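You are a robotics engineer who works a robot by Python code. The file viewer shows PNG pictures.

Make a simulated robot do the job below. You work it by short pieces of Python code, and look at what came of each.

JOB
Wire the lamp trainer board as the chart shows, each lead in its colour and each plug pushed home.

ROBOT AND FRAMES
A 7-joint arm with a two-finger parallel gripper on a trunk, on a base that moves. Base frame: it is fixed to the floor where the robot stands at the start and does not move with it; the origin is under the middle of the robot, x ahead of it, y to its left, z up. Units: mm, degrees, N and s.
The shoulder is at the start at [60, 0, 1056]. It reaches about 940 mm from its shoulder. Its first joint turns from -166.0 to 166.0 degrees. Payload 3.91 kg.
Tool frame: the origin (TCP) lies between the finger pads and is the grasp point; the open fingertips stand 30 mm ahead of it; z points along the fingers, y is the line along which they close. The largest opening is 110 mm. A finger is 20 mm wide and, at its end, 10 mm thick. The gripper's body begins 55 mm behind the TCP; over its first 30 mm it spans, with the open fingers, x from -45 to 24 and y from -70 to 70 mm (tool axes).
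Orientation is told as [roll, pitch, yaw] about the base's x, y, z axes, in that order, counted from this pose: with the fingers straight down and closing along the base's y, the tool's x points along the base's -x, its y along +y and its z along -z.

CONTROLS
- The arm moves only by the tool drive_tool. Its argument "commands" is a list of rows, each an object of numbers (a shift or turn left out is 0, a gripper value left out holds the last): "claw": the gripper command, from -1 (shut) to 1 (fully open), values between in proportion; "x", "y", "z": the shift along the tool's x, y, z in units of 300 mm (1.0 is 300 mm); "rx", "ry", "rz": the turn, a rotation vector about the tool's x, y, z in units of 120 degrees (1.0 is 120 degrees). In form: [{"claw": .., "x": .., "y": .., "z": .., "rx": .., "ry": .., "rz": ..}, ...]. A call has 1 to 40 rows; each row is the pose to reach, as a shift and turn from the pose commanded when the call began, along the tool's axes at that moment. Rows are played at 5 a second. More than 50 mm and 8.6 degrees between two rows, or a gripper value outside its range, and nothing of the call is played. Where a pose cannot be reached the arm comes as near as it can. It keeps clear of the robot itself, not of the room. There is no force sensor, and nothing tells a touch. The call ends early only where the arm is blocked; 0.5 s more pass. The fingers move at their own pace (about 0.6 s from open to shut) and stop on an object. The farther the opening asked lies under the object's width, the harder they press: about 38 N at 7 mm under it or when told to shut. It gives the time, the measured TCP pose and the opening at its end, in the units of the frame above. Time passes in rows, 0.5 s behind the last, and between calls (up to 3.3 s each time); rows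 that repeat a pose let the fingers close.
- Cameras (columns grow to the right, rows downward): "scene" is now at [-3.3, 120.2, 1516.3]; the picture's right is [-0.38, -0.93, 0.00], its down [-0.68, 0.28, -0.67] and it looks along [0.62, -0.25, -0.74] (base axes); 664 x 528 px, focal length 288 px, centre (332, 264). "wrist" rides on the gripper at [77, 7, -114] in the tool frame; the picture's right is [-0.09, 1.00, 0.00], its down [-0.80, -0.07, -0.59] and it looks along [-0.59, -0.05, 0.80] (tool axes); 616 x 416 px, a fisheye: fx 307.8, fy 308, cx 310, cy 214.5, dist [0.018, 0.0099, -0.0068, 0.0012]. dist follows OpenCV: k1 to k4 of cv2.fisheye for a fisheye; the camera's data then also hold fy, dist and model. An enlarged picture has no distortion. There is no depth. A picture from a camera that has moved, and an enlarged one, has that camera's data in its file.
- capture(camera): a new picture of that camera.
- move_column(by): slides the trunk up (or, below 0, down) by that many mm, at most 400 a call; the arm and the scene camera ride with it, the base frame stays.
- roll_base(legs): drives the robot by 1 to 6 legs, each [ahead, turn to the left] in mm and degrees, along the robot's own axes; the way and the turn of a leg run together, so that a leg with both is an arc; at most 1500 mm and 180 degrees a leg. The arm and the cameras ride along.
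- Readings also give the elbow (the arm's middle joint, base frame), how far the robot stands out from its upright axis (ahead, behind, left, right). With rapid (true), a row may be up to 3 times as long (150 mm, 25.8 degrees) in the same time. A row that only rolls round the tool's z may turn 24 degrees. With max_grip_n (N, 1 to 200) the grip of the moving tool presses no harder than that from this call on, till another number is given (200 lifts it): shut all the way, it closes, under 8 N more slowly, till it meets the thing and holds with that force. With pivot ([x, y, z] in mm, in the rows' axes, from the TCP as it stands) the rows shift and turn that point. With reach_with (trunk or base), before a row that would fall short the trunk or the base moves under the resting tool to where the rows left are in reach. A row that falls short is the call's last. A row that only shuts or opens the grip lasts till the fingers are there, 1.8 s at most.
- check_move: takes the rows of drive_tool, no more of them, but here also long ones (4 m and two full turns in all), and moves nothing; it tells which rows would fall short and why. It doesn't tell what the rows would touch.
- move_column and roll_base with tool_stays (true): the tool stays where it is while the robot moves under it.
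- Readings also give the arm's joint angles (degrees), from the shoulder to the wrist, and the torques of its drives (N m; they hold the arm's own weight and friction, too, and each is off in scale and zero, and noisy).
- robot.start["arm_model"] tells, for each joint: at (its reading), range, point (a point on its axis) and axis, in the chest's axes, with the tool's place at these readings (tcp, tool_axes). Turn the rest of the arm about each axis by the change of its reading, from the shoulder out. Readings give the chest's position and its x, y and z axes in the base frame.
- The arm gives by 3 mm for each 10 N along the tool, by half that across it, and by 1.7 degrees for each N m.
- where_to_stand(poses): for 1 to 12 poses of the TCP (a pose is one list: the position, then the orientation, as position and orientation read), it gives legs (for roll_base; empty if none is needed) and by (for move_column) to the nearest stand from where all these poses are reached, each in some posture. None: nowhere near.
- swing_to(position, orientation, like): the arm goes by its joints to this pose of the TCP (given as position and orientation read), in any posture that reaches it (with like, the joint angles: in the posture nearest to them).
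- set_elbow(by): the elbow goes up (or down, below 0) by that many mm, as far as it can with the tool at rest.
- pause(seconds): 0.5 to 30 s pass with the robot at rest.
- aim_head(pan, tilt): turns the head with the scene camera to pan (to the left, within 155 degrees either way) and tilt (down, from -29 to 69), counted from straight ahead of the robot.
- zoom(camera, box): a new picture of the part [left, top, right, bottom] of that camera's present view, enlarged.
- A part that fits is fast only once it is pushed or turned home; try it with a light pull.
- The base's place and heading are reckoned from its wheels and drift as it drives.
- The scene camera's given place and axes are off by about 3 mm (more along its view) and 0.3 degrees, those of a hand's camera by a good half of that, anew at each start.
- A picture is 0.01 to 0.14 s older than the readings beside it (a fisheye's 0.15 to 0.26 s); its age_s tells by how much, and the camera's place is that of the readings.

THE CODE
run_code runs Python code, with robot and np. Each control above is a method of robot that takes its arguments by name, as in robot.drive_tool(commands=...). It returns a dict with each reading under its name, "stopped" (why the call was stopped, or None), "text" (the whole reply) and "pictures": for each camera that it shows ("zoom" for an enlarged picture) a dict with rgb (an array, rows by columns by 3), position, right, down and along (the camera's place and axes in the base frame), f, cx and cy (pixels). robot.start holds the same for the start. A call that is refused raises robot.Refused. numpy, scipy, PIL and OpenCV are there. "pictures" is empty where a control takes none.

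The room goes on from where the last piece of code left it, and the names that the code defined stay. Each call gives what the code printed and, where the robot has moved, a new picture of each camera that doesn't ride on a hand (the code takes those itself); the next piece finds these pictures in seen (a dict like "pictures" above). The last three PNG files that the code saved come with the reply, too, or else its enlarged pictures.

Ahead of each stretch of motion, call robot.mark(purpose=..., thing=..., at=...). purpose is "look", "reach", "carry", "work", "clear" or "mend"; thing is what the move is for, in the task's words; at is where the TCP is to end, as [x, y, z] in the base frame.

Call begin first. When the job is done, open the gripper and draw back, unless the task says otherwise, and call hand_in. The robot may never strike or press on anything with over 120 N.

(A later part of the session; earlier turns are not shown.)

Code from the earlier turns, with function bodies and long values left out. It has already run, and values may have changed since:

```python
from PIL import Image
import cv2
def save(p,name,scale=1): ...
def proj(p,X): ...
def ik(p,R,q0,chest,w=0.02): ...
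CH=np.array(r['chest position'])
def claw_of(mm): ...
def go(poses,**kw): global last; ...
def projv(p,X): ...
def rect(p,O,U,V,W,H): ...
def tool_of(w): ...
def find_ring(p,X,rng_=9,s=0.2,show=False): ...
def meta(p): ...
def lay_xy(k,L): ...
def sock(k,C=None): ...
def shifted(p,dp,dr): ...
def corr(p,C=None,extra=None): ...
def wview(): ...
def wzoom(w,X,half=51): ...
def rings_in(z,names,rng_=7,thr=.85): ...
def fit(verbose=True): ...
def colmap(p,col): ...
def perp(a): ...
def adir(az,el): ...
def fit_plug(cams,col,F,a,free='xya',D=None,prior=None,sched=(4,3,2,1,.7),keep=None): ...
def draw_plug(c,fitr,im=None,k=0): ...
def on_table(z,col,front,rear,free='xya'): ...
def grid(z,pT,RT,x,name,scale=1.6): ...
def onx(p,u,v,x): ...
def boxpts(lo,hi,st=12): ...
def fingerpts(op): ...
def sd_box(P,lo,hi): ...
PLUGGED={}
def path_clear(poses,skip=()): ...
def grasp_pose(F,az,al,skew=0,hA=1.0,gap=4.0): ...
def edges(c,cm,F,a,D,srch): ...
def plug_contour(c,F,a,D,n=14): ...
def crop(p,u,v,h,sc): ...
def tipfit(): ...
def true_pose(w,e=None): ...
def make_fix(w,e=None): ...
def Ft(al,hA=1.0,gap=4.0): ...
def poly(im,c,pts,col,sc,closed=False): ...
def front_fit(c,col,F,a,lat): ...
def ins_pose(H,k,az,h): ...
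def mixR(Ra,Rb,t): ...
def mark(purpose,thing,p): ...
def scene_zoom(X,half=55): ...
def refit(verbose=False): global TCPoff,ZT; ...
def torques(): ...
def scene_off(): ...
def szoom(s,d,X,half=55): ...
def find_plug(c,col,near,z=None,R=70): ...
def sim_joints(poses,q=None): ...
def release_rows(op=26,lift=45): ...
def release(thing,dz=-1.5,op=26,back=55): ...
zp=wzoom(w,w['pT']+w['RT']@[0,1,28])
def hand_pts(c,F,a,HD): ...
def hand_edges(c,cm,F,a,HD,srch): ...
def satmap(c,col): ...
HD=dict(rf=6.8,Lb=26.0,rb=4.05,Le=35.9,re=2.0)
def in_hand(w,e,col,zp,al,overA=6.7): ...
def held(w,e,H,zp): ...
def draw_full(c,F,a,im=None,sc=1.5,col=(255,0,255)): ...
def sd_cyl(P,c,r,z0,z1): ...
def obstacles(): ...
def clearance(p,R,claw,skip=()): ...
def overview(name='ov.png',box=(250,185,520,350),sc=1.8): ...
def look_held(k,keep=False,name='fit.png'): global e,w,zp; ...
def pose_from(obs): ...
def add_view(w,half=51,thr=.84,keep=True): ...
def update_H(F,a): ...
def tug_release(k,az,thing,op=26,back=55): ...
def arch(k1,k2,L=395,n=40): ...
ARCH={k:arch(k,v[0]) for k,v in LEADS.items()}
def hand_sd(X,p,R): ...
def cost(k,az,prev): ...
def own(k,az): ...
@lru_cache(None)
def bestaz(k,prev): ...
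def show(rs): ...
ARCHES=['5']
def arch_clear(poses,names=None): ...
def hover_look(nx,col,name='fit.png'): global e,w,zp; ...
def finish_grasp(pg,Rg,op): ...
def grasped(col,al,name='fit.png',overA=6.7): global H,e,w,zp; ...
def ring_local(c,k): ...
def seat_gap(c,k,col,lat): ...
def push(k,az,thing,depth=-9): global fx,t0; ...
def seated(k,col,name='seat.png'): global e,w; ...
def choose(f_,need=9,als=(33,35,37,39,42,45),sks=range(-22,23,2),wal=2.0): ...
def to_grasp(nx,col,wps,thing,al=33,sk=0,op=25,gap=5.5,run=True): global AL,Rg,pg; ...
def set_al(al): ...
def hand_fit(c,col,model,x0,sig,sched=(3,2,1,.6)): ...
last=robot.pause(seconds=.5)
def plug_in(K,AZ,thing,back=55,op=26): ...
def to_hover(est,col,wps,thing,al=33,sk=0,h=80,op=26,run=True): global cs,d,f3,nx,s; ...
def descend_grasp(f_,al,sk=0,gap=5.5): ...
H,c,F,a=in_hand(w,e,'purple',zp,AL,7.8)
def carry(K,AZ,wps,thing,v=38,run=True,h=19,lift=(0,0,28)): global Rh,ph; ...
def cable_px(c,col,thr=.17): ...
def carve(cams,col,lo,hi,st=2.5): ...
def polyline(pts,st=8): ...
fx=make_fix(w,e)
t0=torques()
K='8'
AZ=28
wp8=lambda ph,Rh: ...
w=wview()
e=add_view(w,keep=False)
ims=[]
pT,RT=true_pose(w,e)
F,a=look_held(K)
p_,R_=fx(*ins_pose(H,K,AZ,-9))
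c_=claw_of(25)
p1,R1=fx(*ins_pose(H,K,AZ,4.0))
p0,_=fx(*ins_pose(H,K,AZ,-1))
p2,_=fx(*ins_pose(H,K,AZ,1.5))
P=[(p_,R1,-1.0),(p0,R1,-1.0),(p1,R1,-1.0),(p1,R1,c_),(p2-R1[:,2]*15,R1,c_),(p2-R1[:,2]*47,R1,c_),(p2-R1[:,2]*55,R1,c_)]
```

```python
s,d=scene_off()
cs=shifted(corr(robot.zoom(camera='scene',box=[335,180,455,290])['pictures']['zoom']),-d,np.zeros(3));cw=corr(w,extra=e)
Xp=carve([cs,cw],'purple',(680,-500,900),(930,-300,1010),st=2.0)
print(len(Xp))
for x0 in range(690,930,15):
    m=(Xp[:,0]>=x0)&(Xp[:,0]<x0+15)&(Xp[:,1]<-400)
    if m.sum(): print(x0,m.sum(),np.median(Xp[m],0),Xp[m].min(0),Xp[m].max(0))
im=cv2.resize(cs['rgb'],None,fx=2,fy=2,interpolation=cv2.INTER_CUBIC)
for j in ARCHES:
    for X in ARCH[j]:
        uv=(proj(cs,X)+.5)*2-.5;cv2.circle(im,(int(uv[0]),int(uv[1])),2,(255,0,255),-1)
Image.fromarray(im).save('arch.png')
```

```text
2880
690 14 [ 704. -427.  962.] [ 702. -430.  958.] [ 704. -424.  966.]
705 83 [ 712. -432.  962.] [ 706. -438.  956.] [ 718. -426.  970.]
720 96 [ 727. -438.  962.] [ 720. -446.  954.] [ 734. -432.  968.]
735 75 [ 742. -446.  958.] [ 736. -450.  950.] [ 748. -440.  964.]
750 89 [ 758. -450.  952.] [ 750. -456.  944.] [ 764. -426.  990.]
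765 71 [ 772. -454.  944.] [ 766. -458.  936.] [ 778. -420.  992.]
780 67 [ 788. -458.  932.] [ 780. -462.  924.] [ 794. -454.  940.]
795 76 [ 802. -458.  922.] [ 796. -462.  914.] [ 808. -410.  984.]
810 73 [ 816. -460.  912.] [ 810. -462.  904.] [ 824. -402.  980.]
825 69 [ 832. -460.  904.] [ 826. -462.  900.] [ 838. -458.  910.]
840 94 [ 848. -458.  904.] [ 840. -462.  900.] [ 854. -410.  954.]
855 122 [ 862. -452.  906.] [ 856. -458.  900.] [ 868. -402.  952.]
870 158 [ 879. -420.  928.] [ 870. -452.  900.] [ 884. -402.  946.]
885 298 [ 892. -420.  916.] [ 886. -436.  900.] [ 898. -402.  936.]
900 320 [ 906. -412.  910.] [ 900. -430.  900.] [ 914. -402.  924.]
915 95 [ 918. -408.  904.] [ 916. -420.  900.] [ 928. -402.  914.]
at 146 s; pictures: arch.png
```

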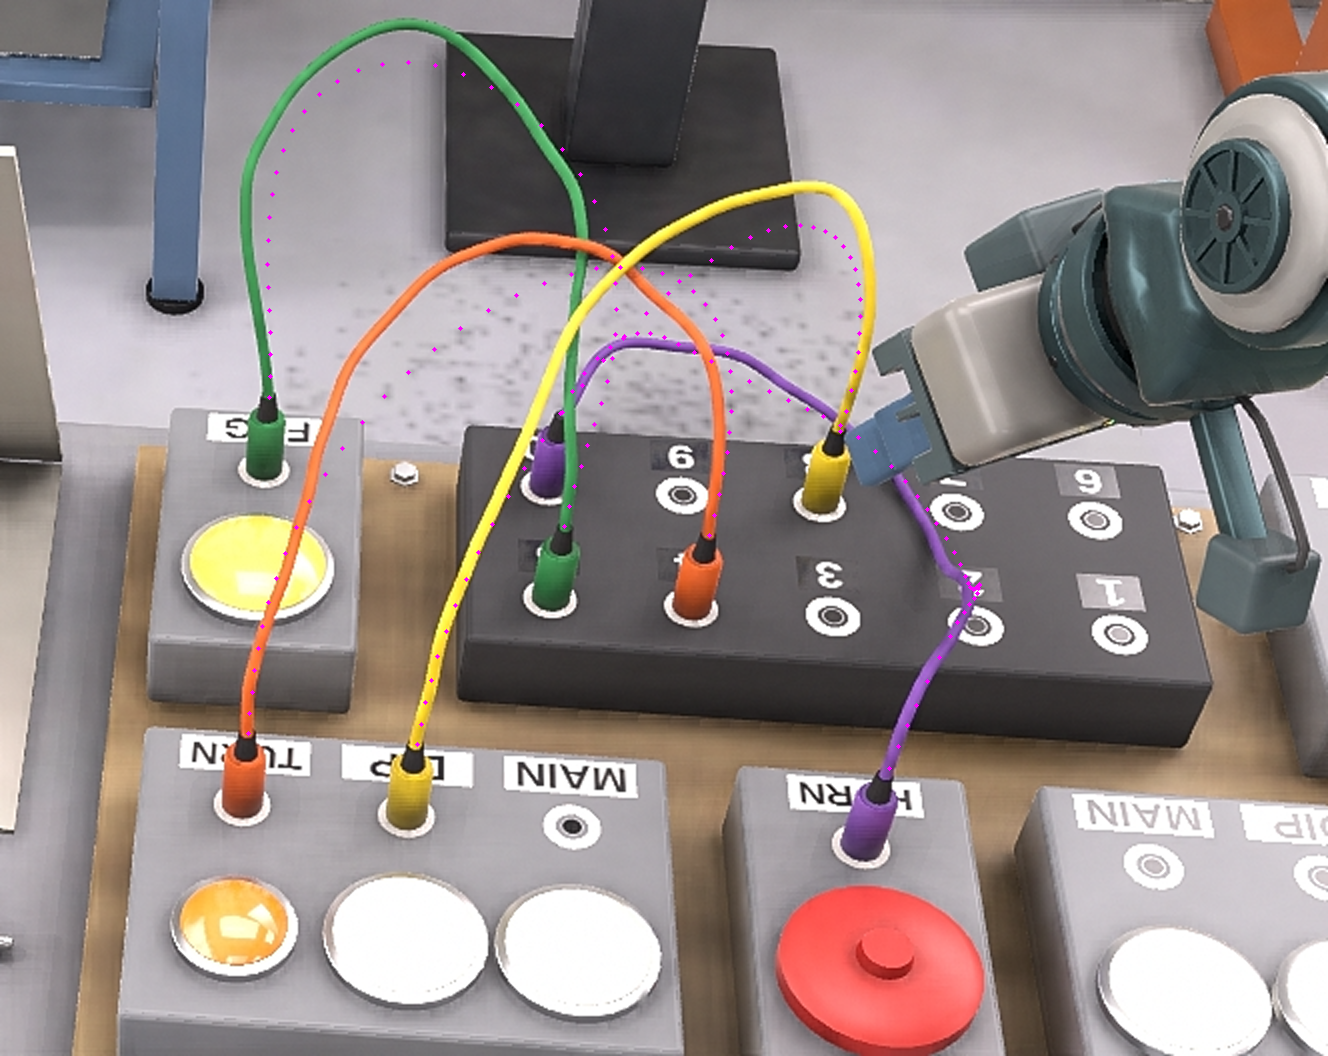

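```python
ARCH['10']=polyline([(856,-322,936),(880,-338,942),(896,-362,930),(899,-392,916),(893,-420,908),(879,-442,904),(862,-452,903),(848,-458,903),(832,-460,904),(816,-460,912),(802,-458,922),(788,-458,932),(772,-454,944),(758,-450,952),(742,-446,958),(727,-438,962),(712,-432,962),(700,-426,957),(692,-422,938)],6)
Hn=dict(H,F=np.array([4.8,-.5,40.7]),a=np.array([np.sin(np.radians(32)),0,np.cos(np.radians(32))]))
allj=['5','4','10','8','3','7','6','1','2']
for k in ('3','7','6','1','2'):
    print('socket',k,'  az | own |',[j for j in allj if j!=k])
    for az in (-45,-30,-15,0,15,30,45,60,75,90,105,120):
        p,R=ins_pose(Hn,k,az,0);PP=[(p,R,-1),(p+[0,0,19],R,-1),(p-R[:,2]*55,R,-1)]
        own=hand_sd(ARCH[k][6:],p,R).min()
        cl=arch_clear(PP,[j for j in allj if j!=k]);q,er=ik(p,R,np.array(last['joint angles']),CH,w=.05)
        print('   ',az,'|',round(own),'|',[v[0] for v in cl.values()],round(er,1))
```

```text
socket 3   az | own | ['5', '4', '10', '8', '7', '6', '1', '2']
    -45 | 9 | [9, -17, 16, -15, 70, 86, -25, 32] 0.2
    -30 | 7 | [24, -7, 6, 0, 68, 73, -29, 29] 0.2
    -15 | 6 | [35, 4, 6, 16, 63, 58, -28, 28] 0.2
    0 | 4 | [44, 18, 6, 34, 59, 40, -12, 24] 0.1
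    15 | 3 | [58, 26, 2, 46, 48, 13, -7, 10] 0.1
    30 | -3 | [74, 27, 2, 44, 34, -7, -7, 0] 0.0
    45 | -28 | [80, 31, 4, 39, 18, -25, -16, -9] 0.0
    60 | -38 | [84, 36, 5, 36, -7, -45, -21, -17] 0.1
    75 | -11 | [89, 41, 1, 35, -25, -45, -17, -22] 0.1
    90 | 3 | [93, 43, 1, 29, -41, -42, -18, -32] 0.1
    105 | 4 | [90, 41, 3, 16, -34, -43, -22, -41] 0.2
    120 | 5 | [84, 36, 3, 4, -22, -27, -7, -18] 0.6
socket 7   az | own | ['5', '4', '10', '8', '3', '6', '1', '2']
    -45 | 8 | [22, 5, 3, -24, -17, 32, -7, -9] 0.1
    -30 | 5 | [42, 8, 3, -9, -22, 29, -27, -17] 0.2
    -15 | 2 | [68, 26, 4, 1, -31, 15, -44, -23] 0.1
    0 | -1 | [89, 44, 4, 11, -38, -1, -34, -25] 0.1
    15 | -4 | [99, 57, 3, 26, -43, -29, -24, -24] 0.0
    30 | -24 | [108, 66, 3, 27, -19, -43, -19, -20] 0.0
    45 | -45 | [122, 79, 5, 31, 4, -28, -23, -18] 0.1
    60 | -20 | [137, 93, 8, 36, 27, -18, -21, -26] 0.1
    75 | -3 | [142, 95, 11, 41, 46, -19, -8, -42] 0.2
    90 | -1 | [147, 99, 14, 43, 56, -19, 5, -32] 6.5
    105 | 2 | [153, 105, 16, 41, 60, -17, 15, -4] 31.3
    120 | 5 | [152, 109, 15, 36, 65, -12, 26, 12] 53.1
socket 6   az | own | ['5', '4', '10', '8', '3', '7', '1', '2']
    -45 | 6 | [69, 42, 29, 11, -37, -8, -25, -20] 0.1
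    -30 | 4 | [90, 56, 17, 31, -45, -5, -40, -20] 0.1
    -15 | -22 | [116, 76, 30, 43, -44, -8, -25, -24] 0.1
    0 | -45 | [139, 94, 29, 52, -34, -19, -25, -16] 0.1
    15 | -17 | [148, 106, 39, 65, -12, -36, -24, -3] 0.0
    30 | 5 | [158, 116, 43, 77, 3, -36, -15, 6] 0.0
    45 | 6 | [172, 129, 44, 80, 29, -15, -6, -2] 0.1
    60 | 6 | [187, 139, 47, 84, 56, 4, 2, -17] 0.1
    75 | 7 | [191, 142, 51, 89, 72, 18, 16, -27] 0.4
    90 | 7 | [196, 147, 56, 93, 89, 36, 31, -27] 20.4
    105 | 8 | [201, 153, 58, 90, 105, 41, 35, -23] 44.7
    120 | 8 | [197, 152, 54, 84, 109, 36, 36, -7] 65.5
socket 1   az | own | ['5', '4', '10', '8', '3', '7', '6', '2']
    -45 | -20 | [84, 52, 18, 51, -16, 25, 1, -4] 0.2
    -30 | -2 | [111, 73, 14, 62, -14, 29, -15, 1] 0.2
    -15 | 0 | [131, 89, 10, 73, -19, 18, -26, 11] 0.1
    0 | 3 | [140, 98, 25, 87, -26, 1, -29, 23] 0.1
    15 | 5 | [150, 110, 41, 95, -32, -8, -23, 26] 0.0
    30 | 8 | [164, 124, 41, 99, -26, -25, -9, 27] 0.0
    45 | 11 | [179, 129, 43, 105, -14, -28, 3, 31] 0.1
    60 | 14 | [183, 133, 47, 108, 7, -26, 20, 25] 0.1
    75 | 16 | [188, 139, 52, 105, 22, -11, 35, 11] 0.1
    90 | 18 | [193, 143, 55, 100, 37, 0, 23, -8] 0.2
    105 | 19 | [188, 139, 50, 96, 51, 15, 8, -23] 1.0
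    120 | 20 | [184, 134, 45, 93, 63, 23, -1, -37] 19.8
socket 2   az | own | ['5', '4', '10', '8', '3', '7', '6', '1']
    -45 | 10 | [44, 14, -9, 14, -6, 39, 41, -43] 0.2
    -30 | 9 | [68, 31, -10, 32, 0, 44, 25, -23] 0.2
    -15 | 9 | [83, 42, -10, 47, 4, 46, 10, -9] 0.1
    0 | 8 | [91, 51, -8, 58, -2, 37, -10, 0] 0.1
    15 | 7 | [102, 65, -5, 63, -17, 18, -25, -3] 0.1
    30 | 7 | [117, 77, -4, 68, -33, 2, -37, -7] 0.0
    45 | 6 | [129, 80, -2, 69, -37, -15, -25, -10] 0.0
    60 | 6 | [133, 84, 0, 65, -15, -36, -14, -10] 0.1
    75 | 5 | [139, 89, 4, 60, 1, -35, -5, -11] 0.1
    90 | -10 | [143, 93, 6, 56, 20, -19, -9, -10] 0.1
    105 | -37 | [139, 90, 3, 54, 37, -7, -21, -8] 0.3
    120 | -30 | [134, 84, -1, 48, 36, -7, -21, -3] 6.6
at 146 s; pictures: none, as the robot has not moved
```

```python
cs=szoom(s,d,(464,-440,857));save(cs,'zs.png',1.2);nx=find_plug(cs,'yellow',(464,-445))
wpy=lambda p0,R0_,pg,Rg:[(p0-R0_[:,2]*45+[0,0,10],0.0),((690,-480,1075),.25),((540,-450,1030),.7),(pg+[5,0,75],1.0)]
P=to_grasp(nx,'yellow',wpy,'yellow lead',al=33,sk=0,op=25,run=False)
for al_ in (33,):
    Hn=dict(H,F=np.array([4.8,-.5,40.7]),a=np.array([np.sin(np.radians(al_)),0,np.cos(np.radians(al_))]))
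    for az in (-15,0,10,20,30): print(az,clearance(*ins_pose(Hn,'DIPb',az,0),claw_of(26),('fuse','hlR','hlL','horn','fogL')))
```

```text
yellow plug [ 466.1 -454.6  857.1] az -90.7 med 0.25 n 46
at grasp {'fing': (99.4, 'board'), 'body': (70.8, 'board'), 'cam': (157.2, 'hlR')}
21 {'fing': (26.0, 'table', 16), 'body': (41.9, 'table', 16), 'cam': (122.0, 'plugHORN', 0)} {'5': (88, 0), '4': (54, 0), '10': (48, 0), '8': (31, 0)}
every row is in reach
[[ 47.3  58.9  54.6  89.8 -46.7  26.8 -11.    0. ]
 [ 55.1  41.4  59.2 103.1 -46.8  45.  -19.4   0. ]
 [ 46.9  31.6  54.  119.2 -58.9  55.7 -16.2   0. ]
 [ 27.1  37.2  46.  132.1 -72.6  73.4  -3.7   0. ]
 [ 10.7  58.5  33.9 131.8 -82.6  84.4   9.8   0. ]
 [  9.5  63.1  31.8 129.6 -85.   84.   12.    0. ]]
-15 {'fing': (10.6, 'lens-161,-150'), 'body': (58.4, 'lens-161,-150'), 'cam': (85.0, 'lens-161,-95')}
0 {'fing': (13.8, 'lens-161,-150'), 'body': (58.4, 'lens-161,-205'), 'cam': (92.6, 'lens-161,-150')}
10 {'fing': (11.5, 'lens-161,-150'), 'body': (58.4, 'lens-161,-205'), 'cam': (93.1, 'lens-161,-150')}
20 {'fing': (9.4, 'lens-161,-150'), 'body': (58.4, 'lens-161,-205'), 'cam': (89.1, 'lens-161,-205')}
30 {'fing': (6.6, 'lens-161,-150'), 'body': (58.4, 'lens-161,-205'), 'cam': (84.1, 'lens-161,-205')}
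at 146 s; pictures: scene, zs.png
```

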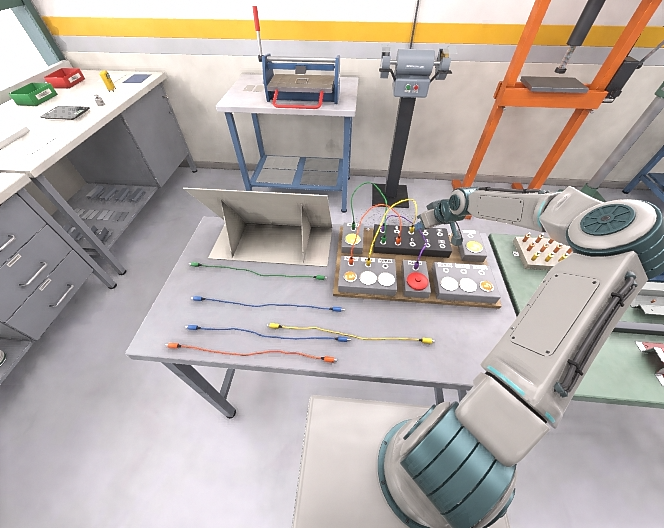

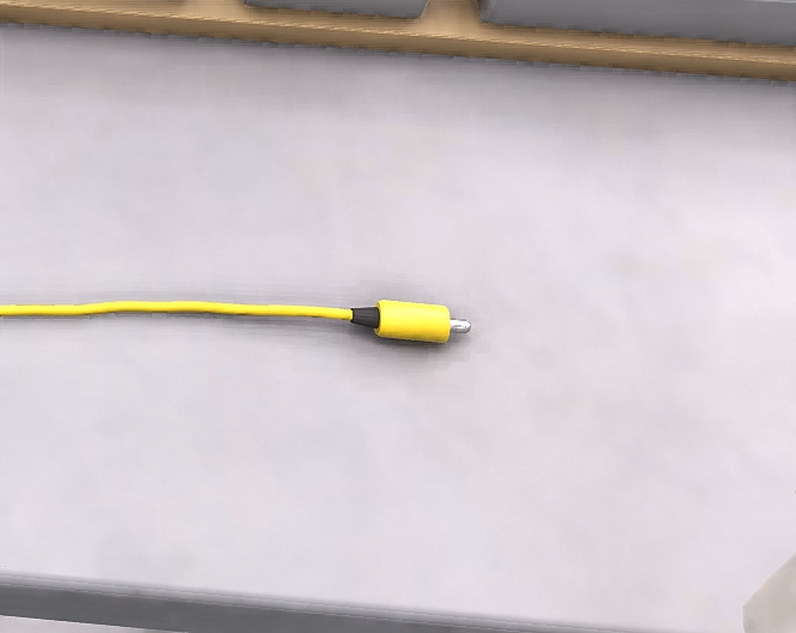

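```python
P=to_grasp(nx,'yellow',wpy,'yellow lead',al=33,sk=0,op=25,run=True)
```

```text
at grasp {'fing': (99.4, 'board'), 'body': (70.8, 'board'), 'cam': (157.2, 'hlR')}
21 {'fing': (26.0, 'table', 16), 'body': (41.9, 'table', 16), 'cam': (122.0, 'plugHORN', 0)} {'5': (88, 0), '4': (54, 0), '10': (48, 0), '8': (31, 0)}
every row is in reach
t 150.8 n 21 pos [ 467.3 -418.   874.3] err [0.8 0.5 2.7] [-0.2  0.   0. ] open 12.5 q [9.7, 62.9, 32.1, 129.5, -84.9, 84.5, 11.7]
rings ['MAINb', 'DIPb', 'TURNb'] e [1.01, 1.17, -0.4, 0.03, 0.01, 0.03]
in hand [ 4.93 -0.17 41.1 ] al 32.18 gap 6.7 A over table 0.71 yaw,tilt [-0.51  0.72] med 0.3
torques [-0.52, -16.52, 2.29, -0.11, -0.14, 0.0, 0.23]
at 151 s; pictures: scene, fit.png
```

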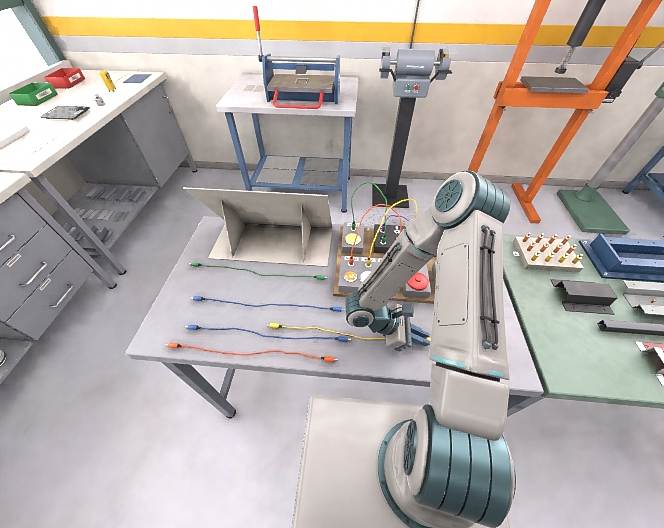

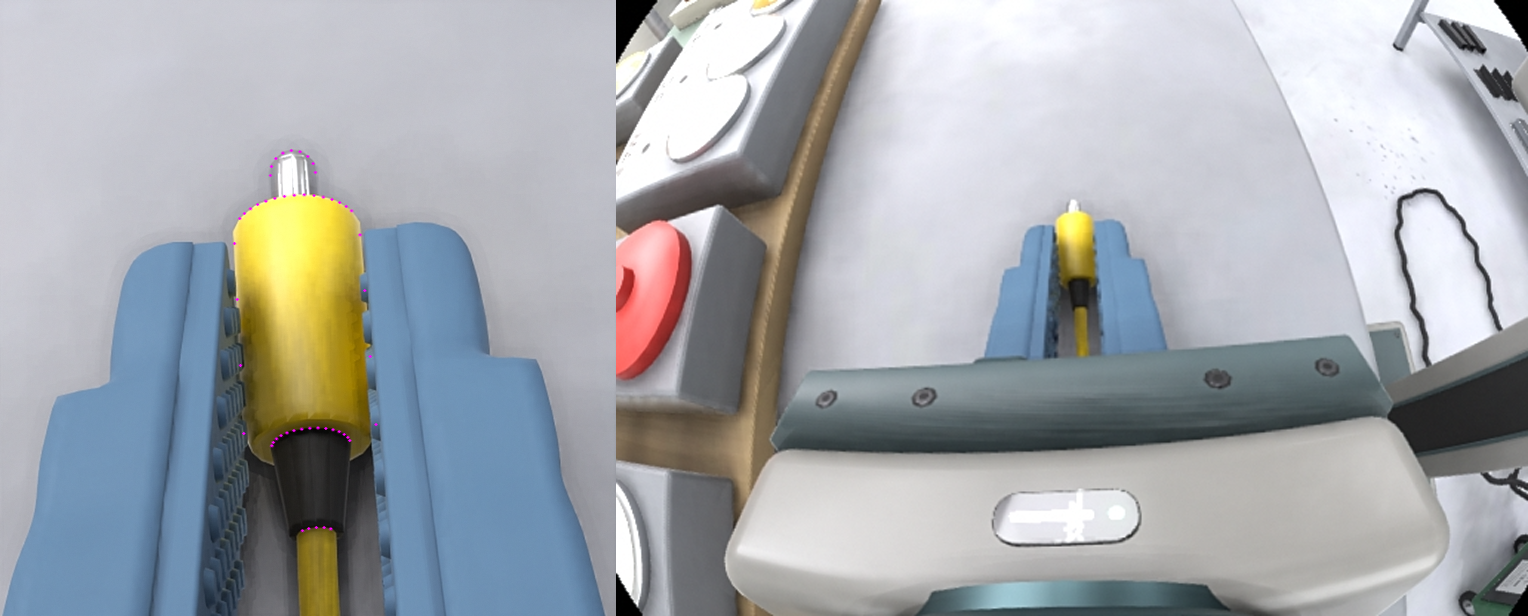

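```python
K='DIPb';AZ=5
wp=lambda ph,Rh:[((490,-545,940),.35),((570,-600,985),.78),(ph+[-20,-4,32],1.0)]
F,a=carry(K,AZ,wp,'yellow lead',run=True,lift=(2,-14,26))
```

```text
seat {'fing': (13.1, 'lens-161,-150'), 'body': (59.3, 'lens-161,-205'), 'cam': (93.9, 'lens-161,-150')}
19 {'fing': (23.0, 'lens-161,-150', 16), 'body': (53.0, 'table', 0), 'cam': (108.4, 'lens-161,-150', 16)} {'5': (233, 17), '4': (176, 1), '10': (114, 17), '8': (173, 0)}
every row is in reach
t 154.9 n 19 pos [ 676.3 -572.7  958. ] err [2.4 1.  1.5] [-0.1  0.1  0.2] open 12.5 q [54.6, 45.0, 35.1, 112.5, -63.8, 4.6, 23.7]
rings ['MAINa', 'MAINb', 'DIPb', 'TURNb', '7', '2', '3', '9'] e [-0.39, 1.25, -1.34, 0.13, 0.01, 0.07]
slip along,side,yaw,pivot [-0.12  0.04 -0.07  0.02] med 0.34 axis [ 0.  0. -1.]
F - socket [ 1.5   2.09 21.68] tip [ 1.51  2.1  11.68]
at 155 s; pictures: scene, fit.png, ov.png
```

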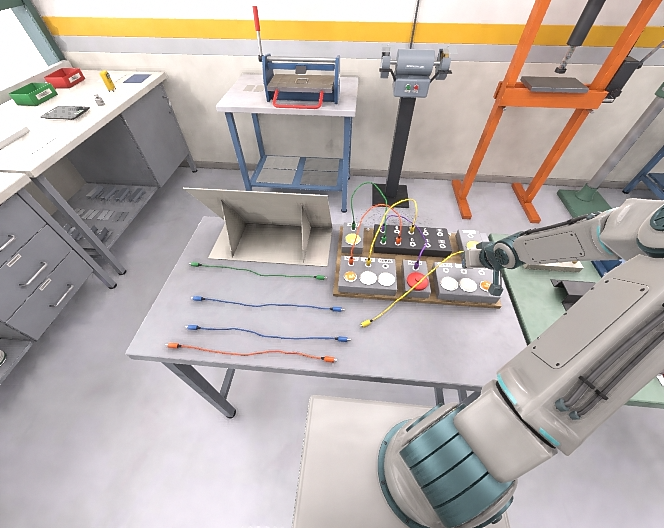

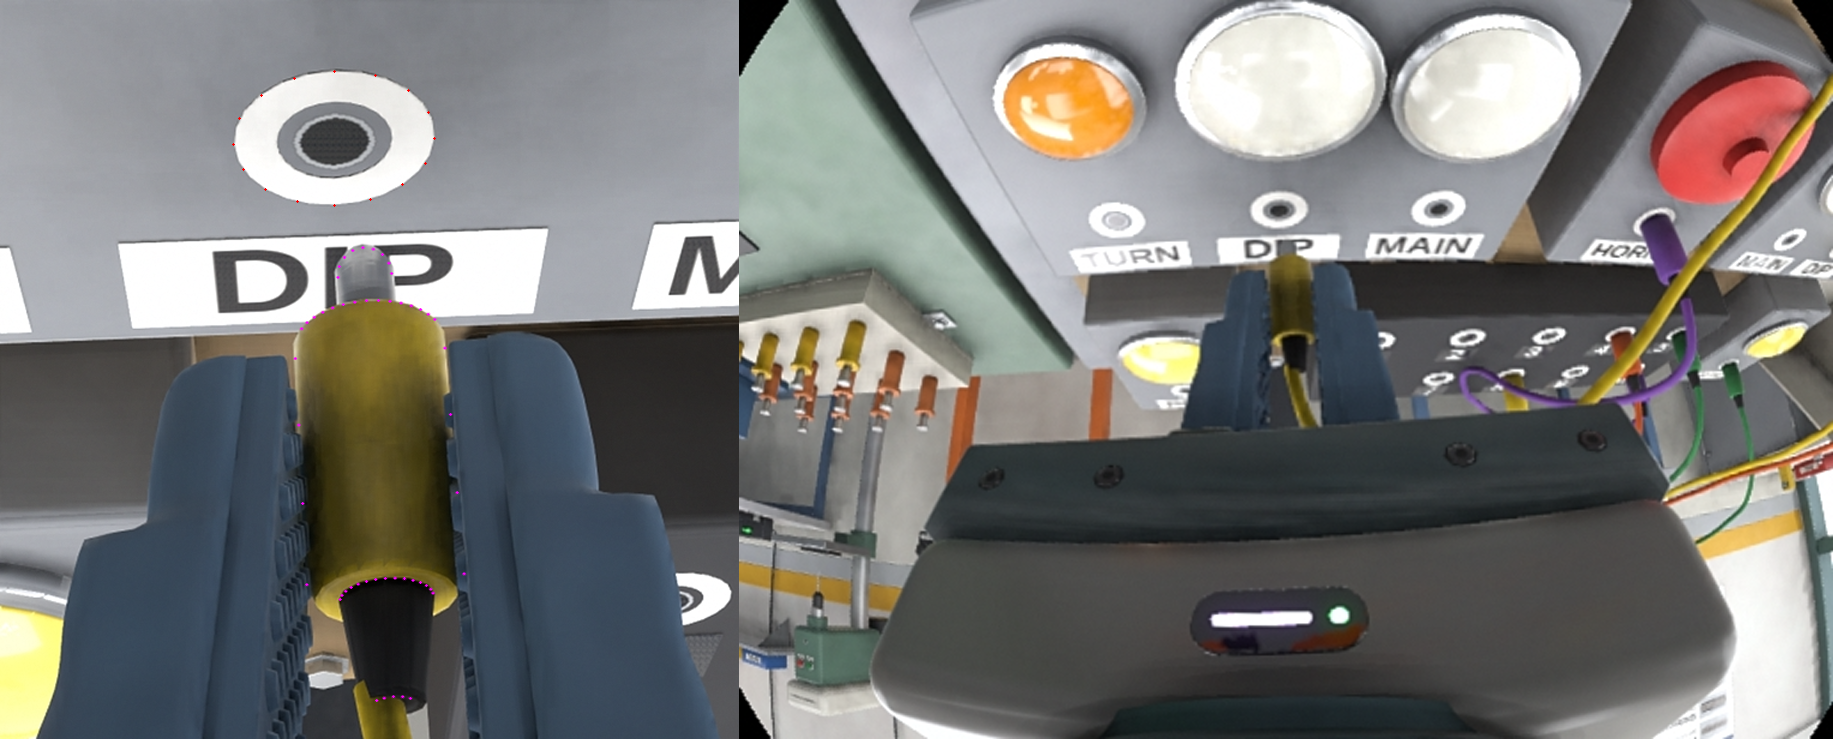

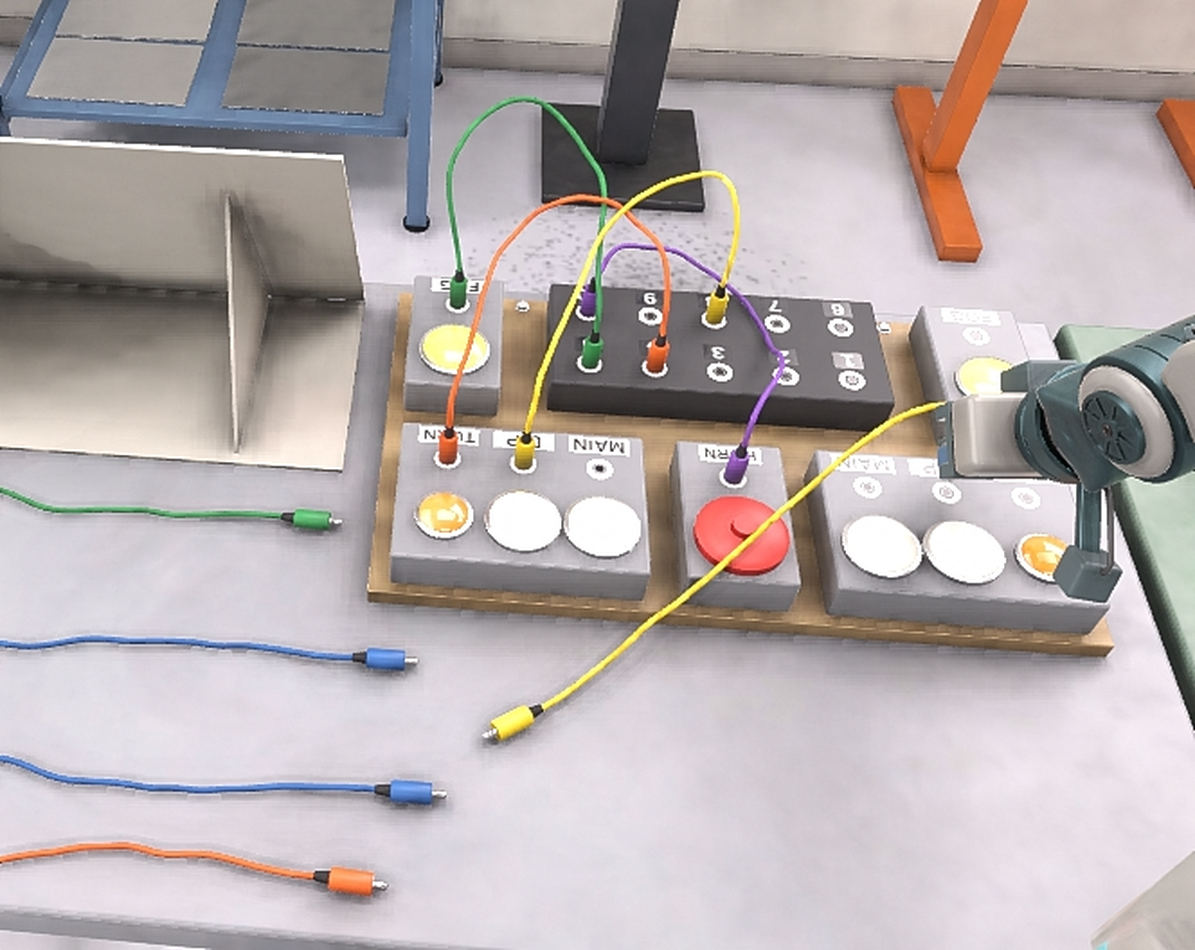

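```python
z=wzoom(w,F-a*40,half=40);save(z,'z1.png',1.3)
z2=robot.zoom(camera='scene',box=[420,225,500,285])['pictures']['zoom'];save(z2,'z2.png',1.3)
fx=make_fix(w,e);print(sim_joints([(*fx(*ins_pose(H,K,AZ,h)),-1.0) for h in (15,8,0,-9)]))
```

```text
cmd-true [-1.47 -1.9  -2.53] [-0.12  0.08 -0.29]
[[ 52.3  44.7  31.4 112.9 -63.6   2.   24.7   0. ]
 [ 50.3  44.9  28.8 112.8 -63.4   0.3  25.1   0. ]
 [ 48.2  45.2  26.  112.7 -62.8  -1.6  25.1   0. ]
 [ 45.9  45.7  23.  112.5 -61.8  -3.6  24.8   0. ]]
at 155 s; pictures: z1.png, z2.png
```

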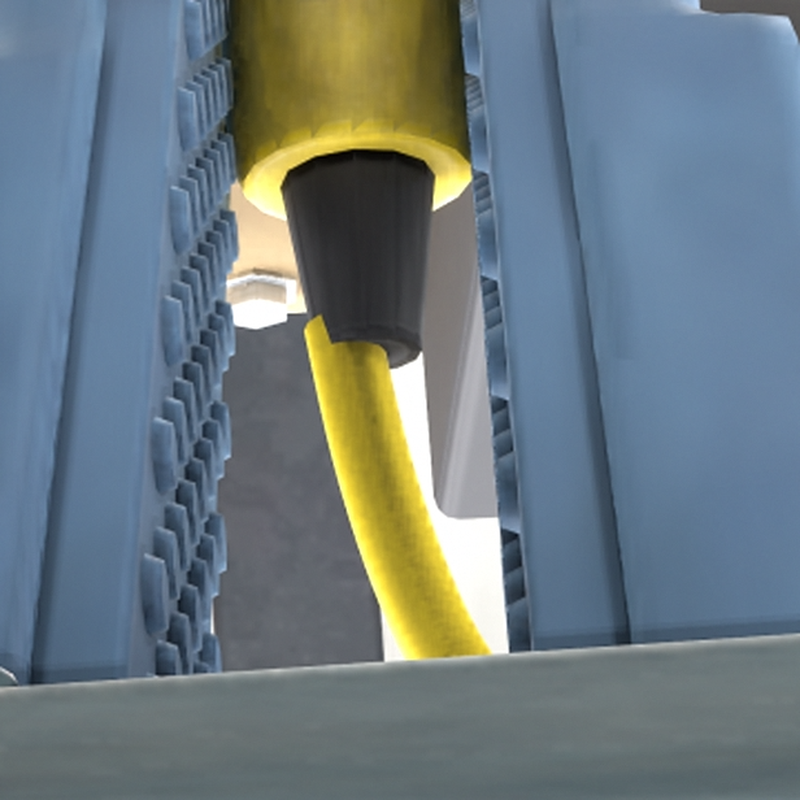

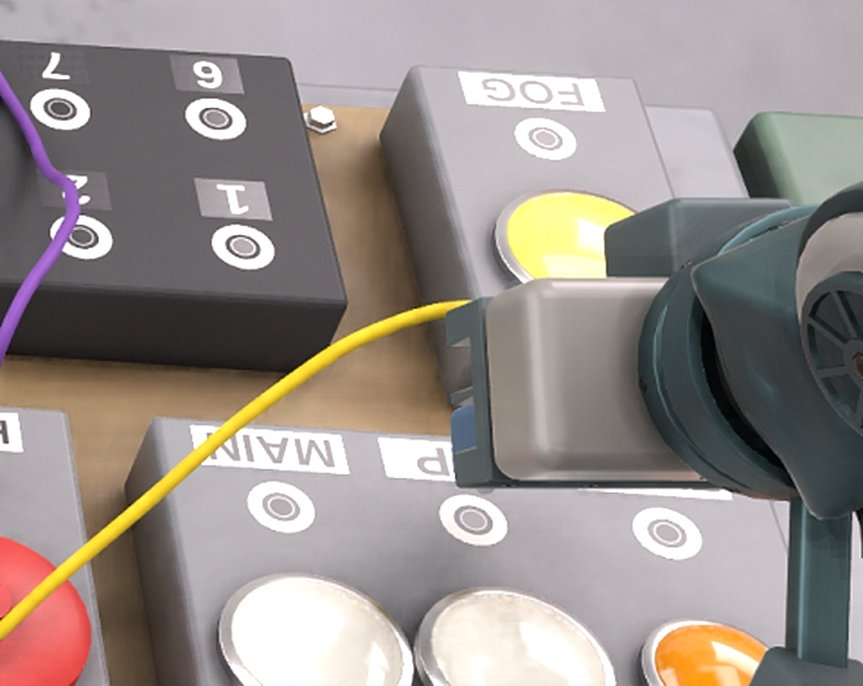

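```python
def push(k,az,thing,depth=-10):
    global fx,t0
    fx=make_fix(w,e);t0=torques()
    P=[(*fx(*ins_pose(H,k,az,h)),-1.0) for h in (15,11.5,8,3.5,-4,depth,depth)]
    mark('work',thing,P[-1][0]);r=go(P);print('torque change',torques()-t0)
    F,a=look_held(k);X,g_=seat_gap(corr(zp,extra=e),k,H['col'],w['RT'][:,1]);return F,g_
def plug_in(K,AZ,thing,back=55,op=26):
    F,g_=push(K,AZ,thing)
    if abs(g_)<.8 and F[2]-sock(K)[2]<1.6:
        tug_release(K,AZ,thing,back=back,op=op);return seated(K,H['col'])
    print('NOT SEATED, holding')
g=plug_in(K,AZ,'yellow lead',back=60,op=26);print(g);overview()
```

```text
cmd-true [-1.47 -1.9  -2.53] [-0.12  0.08 -0.29]
t 156.4 n 7 pos [ 673.5 -573.3  937.1] err [ 1.   2.3 12.2] [-0.2 -1.5  0.3] open 12.5 q [45.4, 44.5, 22.3, 113.0, -62.1, -5.1, 25.3]
torque change [ 0.9 10.8 -5.5  5.9 -0.1  2.6  0. ]
rings ['MAINa', 'MAINb', 'TURNb', '7', '2', '3', '9'] e [0.16, 0.26, 0.68, 0.11, 0.33, -0.0]
slip along,side,yaw,pivot [-0.31  0.05  0.45  0.01] med 0.35 axis [ 0.02  0.01 -1.  ]
F - socket [-0.14  0.05  0.4 ] tip [ 0.03  0.11 -9.6 ]
SEAT DIPb gap 0.16 side -0.15 med 0.53 ring shift [-0.1  0.1  0. ]
t 158.3 n 6 pos [ 639.2 -579.3  990.5] err [-1.5 -0.6  3.3] [-0.1  0.1  0.2] open 26.5 q [64.9, 41.2, 43.8, 118.5, -65.3, 7.5, 23.3]
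rings ['MAINa', 'MAINb', 'TURNb', '7', '2', '9'] e [0.75, 1.61, -1.12, -0.11, -0.21, -0.08]
SEAT DIPb gap 0.26 side -0.09 med 0.28 ring shift [0.1 0.  0. ]
0.2555217806502023
at 158 s; pictures: scene, fit.png, seat.png, ov.png
```

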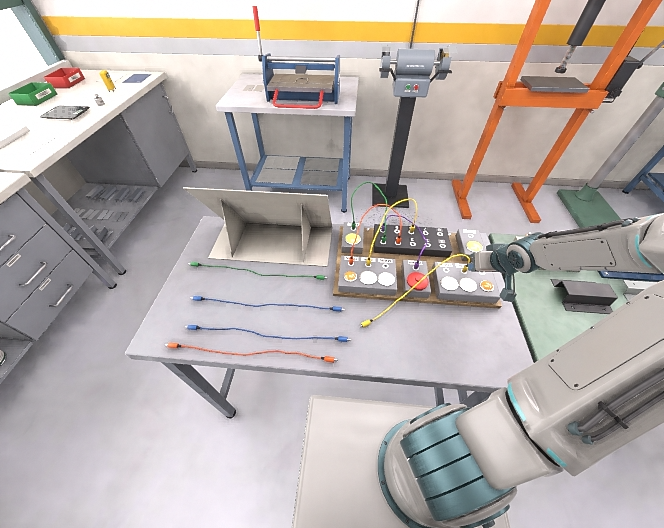

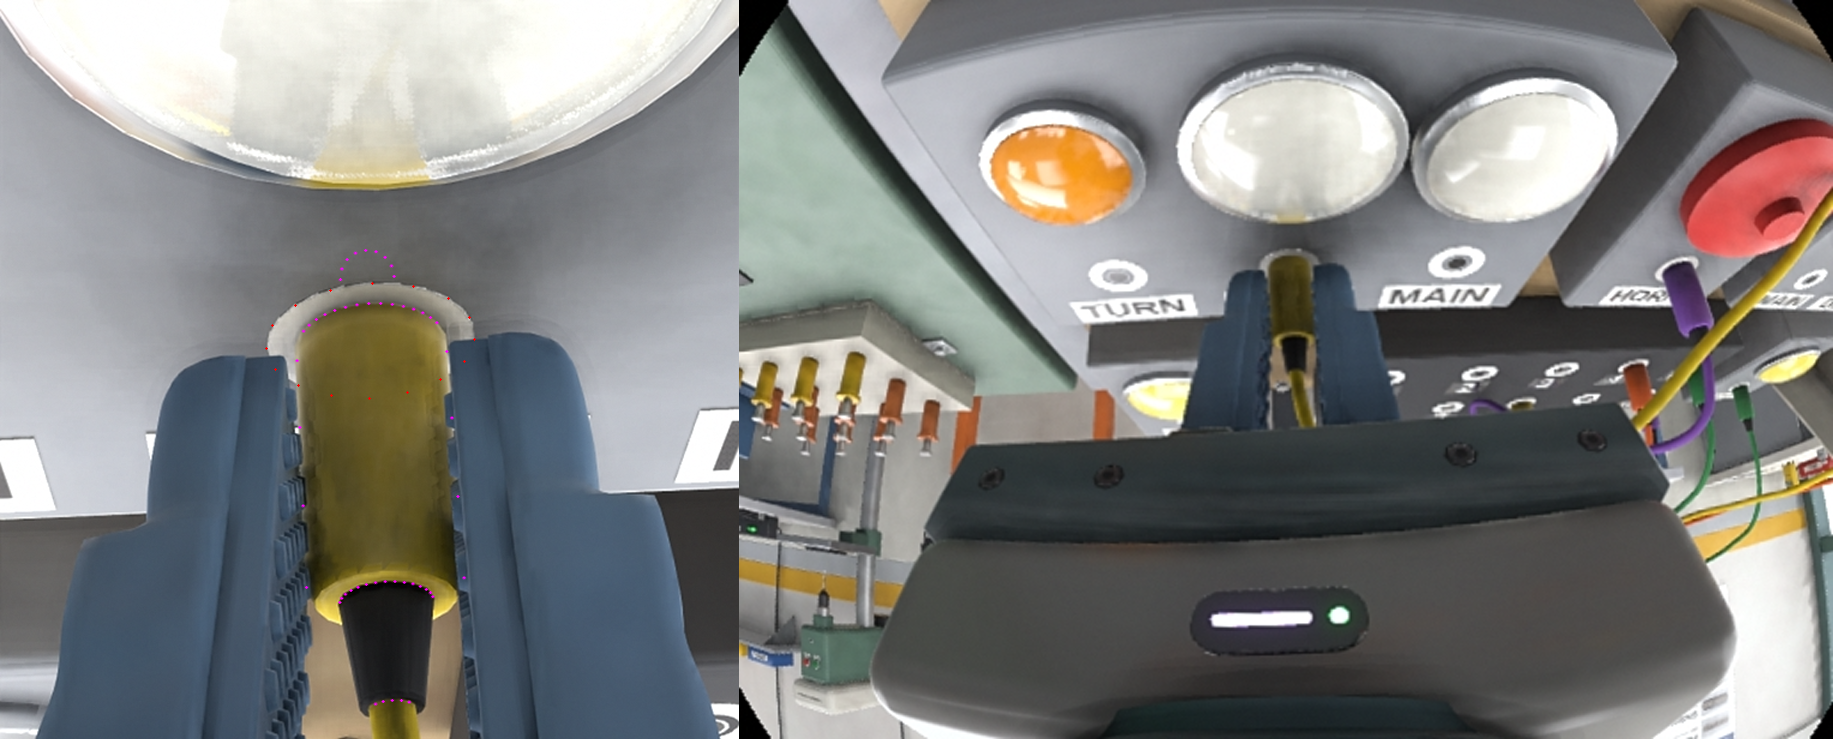

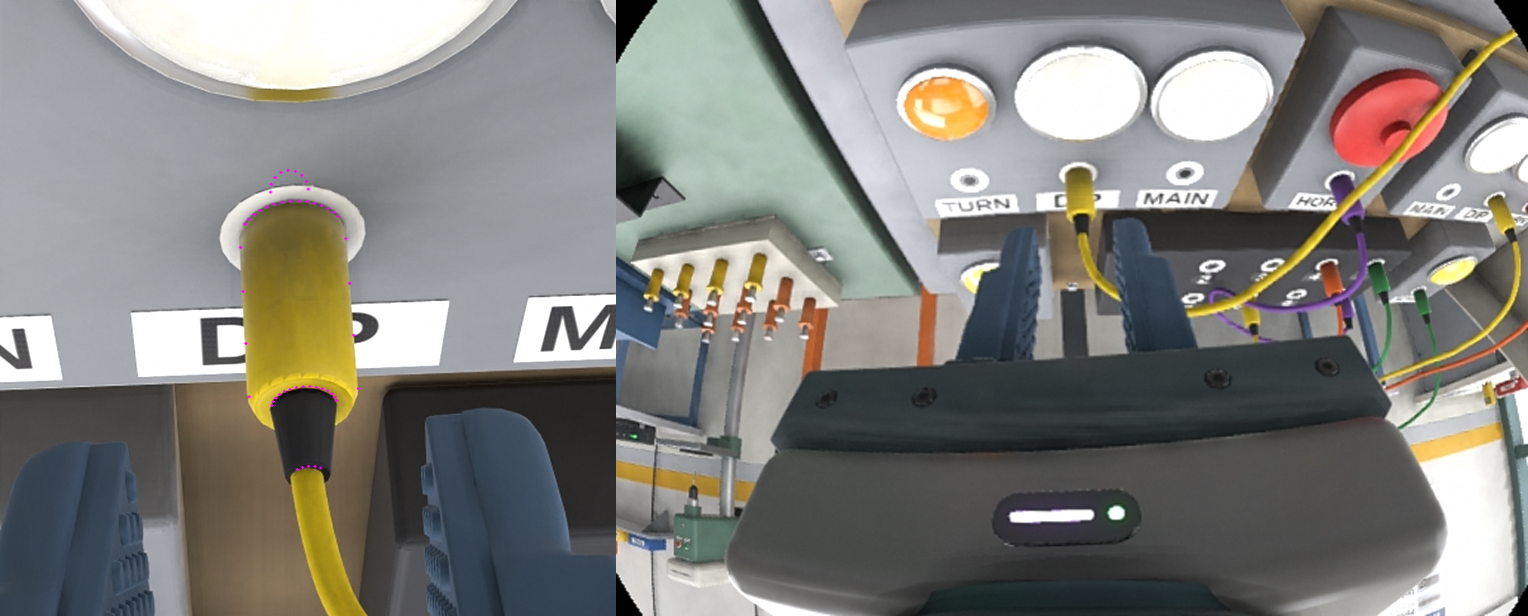

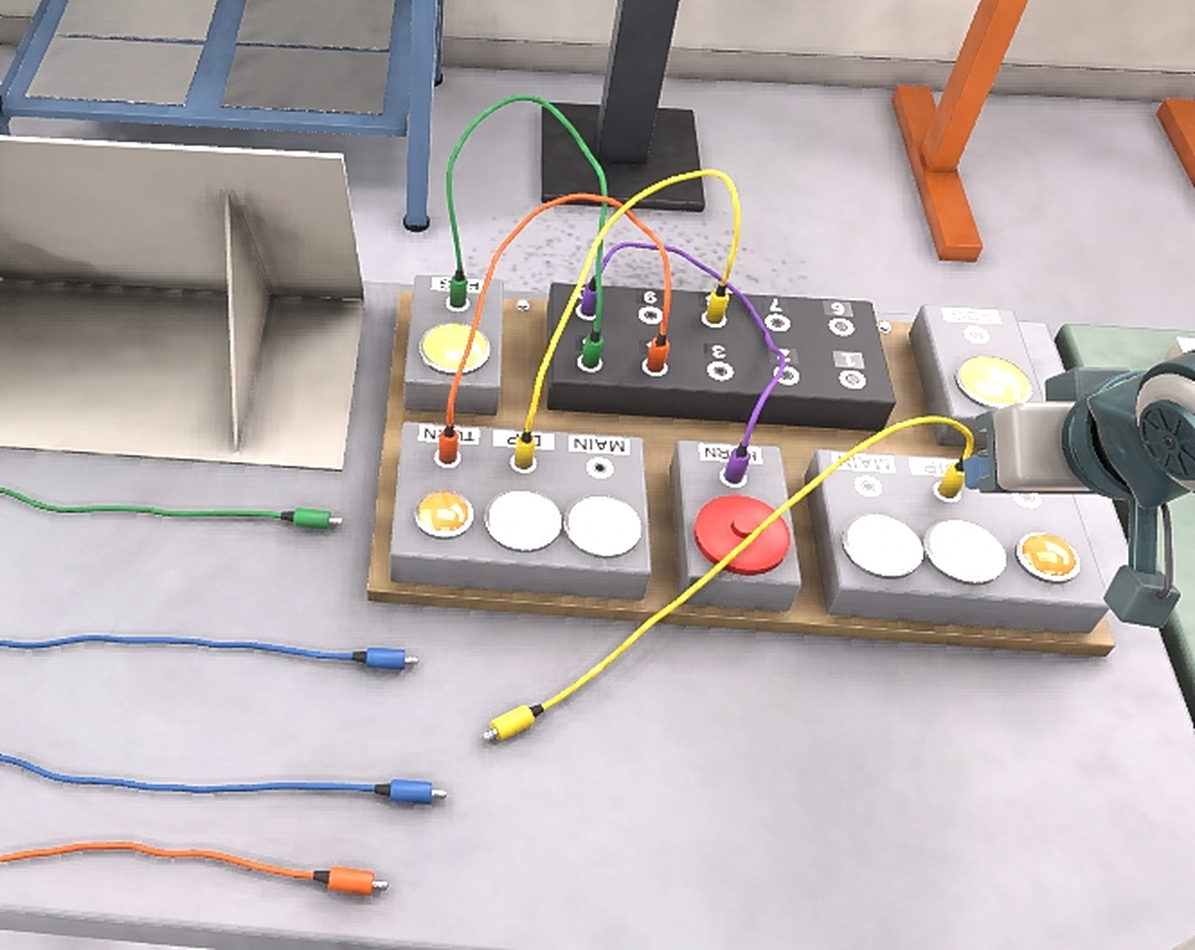

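```python
s,d=scene_off();cs=szoom(s,d,(495,-280,857));nx=find_plug(cs,'yellow',(490,-275));save(draw_full(cs,nx['F'],nx['a'],sc=1.3),'zs.png')
AL,SK=choose(nx)
ARCH['tmp']=polyline([sock('DIPb')+[0,0,36],(688,-560,968),(672,-525,975),(620,-445,945),(560,-360,893),nx['F']-nx['a']*40+[0,0,4]])
wpy=lambda p0,R0_,pg,Rg:[((575,-555,1030),.2),((520,-420,1020),.65),(pg+[0,-8,80],1.0)]
ARCHES.append('tmp');P=to_grasp(nx,'yellow',wpy,'yellow lead',al=AL,sk=SK,op=26,run=False);print([round(hand_sd(ARCH['tmp'],p,R).min()) for p,R,_ in P]);ARCHES.remove('tmp')
```

```text
yellow plug [ 496.5 -260.4  857.1] az 124.2 med 0.21 n 50
al 33 skew -18 {'fing': (48.7, 'hlR'), 'body': (9.6, 'hlR'), 'cam': (103.7, 'lens-161,95')}
at grasp {'fing': (48.9, 'hlR'), 'body': (9.7, 'horn'), 'cam': (103.7, 'lens-161,95')}
21 {'fing': (26.0, 'table', 16), 'body': (20.2, 'hlR', 16), 'cam': (125.5, 'lens-161,95', 16)} {'5': (209, 13), '4': (147, 16), '10': (95, 19), '8': (123, 17), 'tmp': (-4, 19)}
every row is in reach
[[ 70.2  41.7  50.7 119.3 -59.8  14.   20.6   0. ]
 [ 78.8  40.8  64.5 120.6 -35.4  39.1  24.1   0. ]
 [ 71.3  43.8  63.2 120.9 -19.   49.5  40.9   0. ]
 [ 61.1  54.2  58.9 121.4  -4.4  47.8  57.4   0. ]
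 [ 54.1  70.7  50.3 118.2  -1.3  39.5  59.9   0. ]
 [ 52.9  74.2  47.9 116.2  -2.8  38.3  58.5   0. ]]
[35, 58, 75, 82, 85, 88, 89, 89, 90, 92, 93, 94, 85, 72, 54, 21, 9, 6, 0, -4, -4]
at 158 s; pictures: scene, zs.png
```

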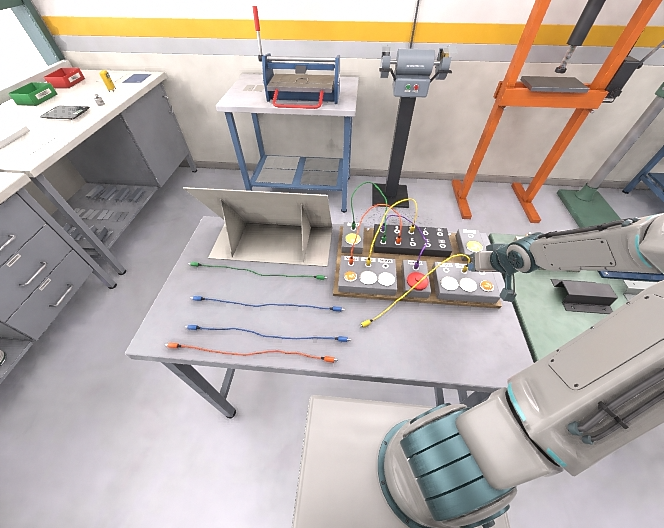

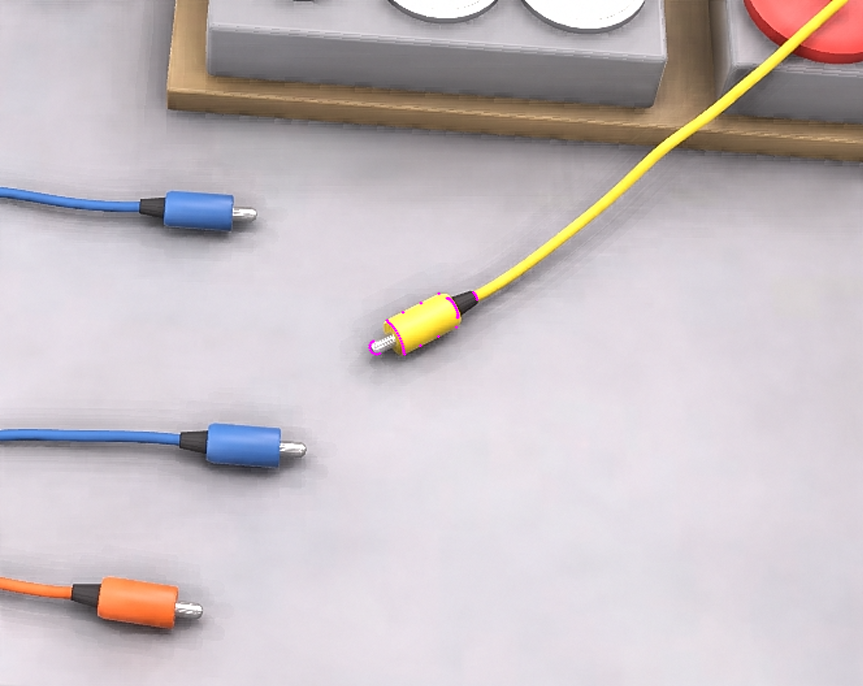

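```python
P=to_grasp(nx,'yellow',wpy,'yellow lead',al=33,sk=-18,op=32,run=True)
```

```text
at grasp {'fing': (46.0, 'hlR'), 'body': (9.7, 'horn'), 'cam': (103.7, 'lens-161,95')}
21 {'fing': (26.0, 'table', 16), 'body': (20.2, 'hlR', 16), 'cam': (125.5, 'lens-161,95', 16)} {'5': (209, 13), '4': (147, 16), '10': (95, 19), '8': (123, 17)}
every row is in reach
t 163.0 n 21 pos [ 511.8 -295.2  873.8] err [ 0.5 -2.3  2.2] [0.1 0.  0.4] open 12.5 q [53.4, 74.2, 48.6, 116.2, -3.7, 39.0, 59.4]
rings [] e [0.0, 0.0, 0.0, 0.0, 0.0, 0.0]
in hand [ 6.17 -0.37 42.94] al 30.57 gap 9.2 A over table 0.2 yaw,tilt [-1.17  2.48] med 0.24
torques [-1.7, -16.83, 4.13, -0.28, -0.37, -0.32, 0.25]
at 163 s; pictures: scene, fit.png
```

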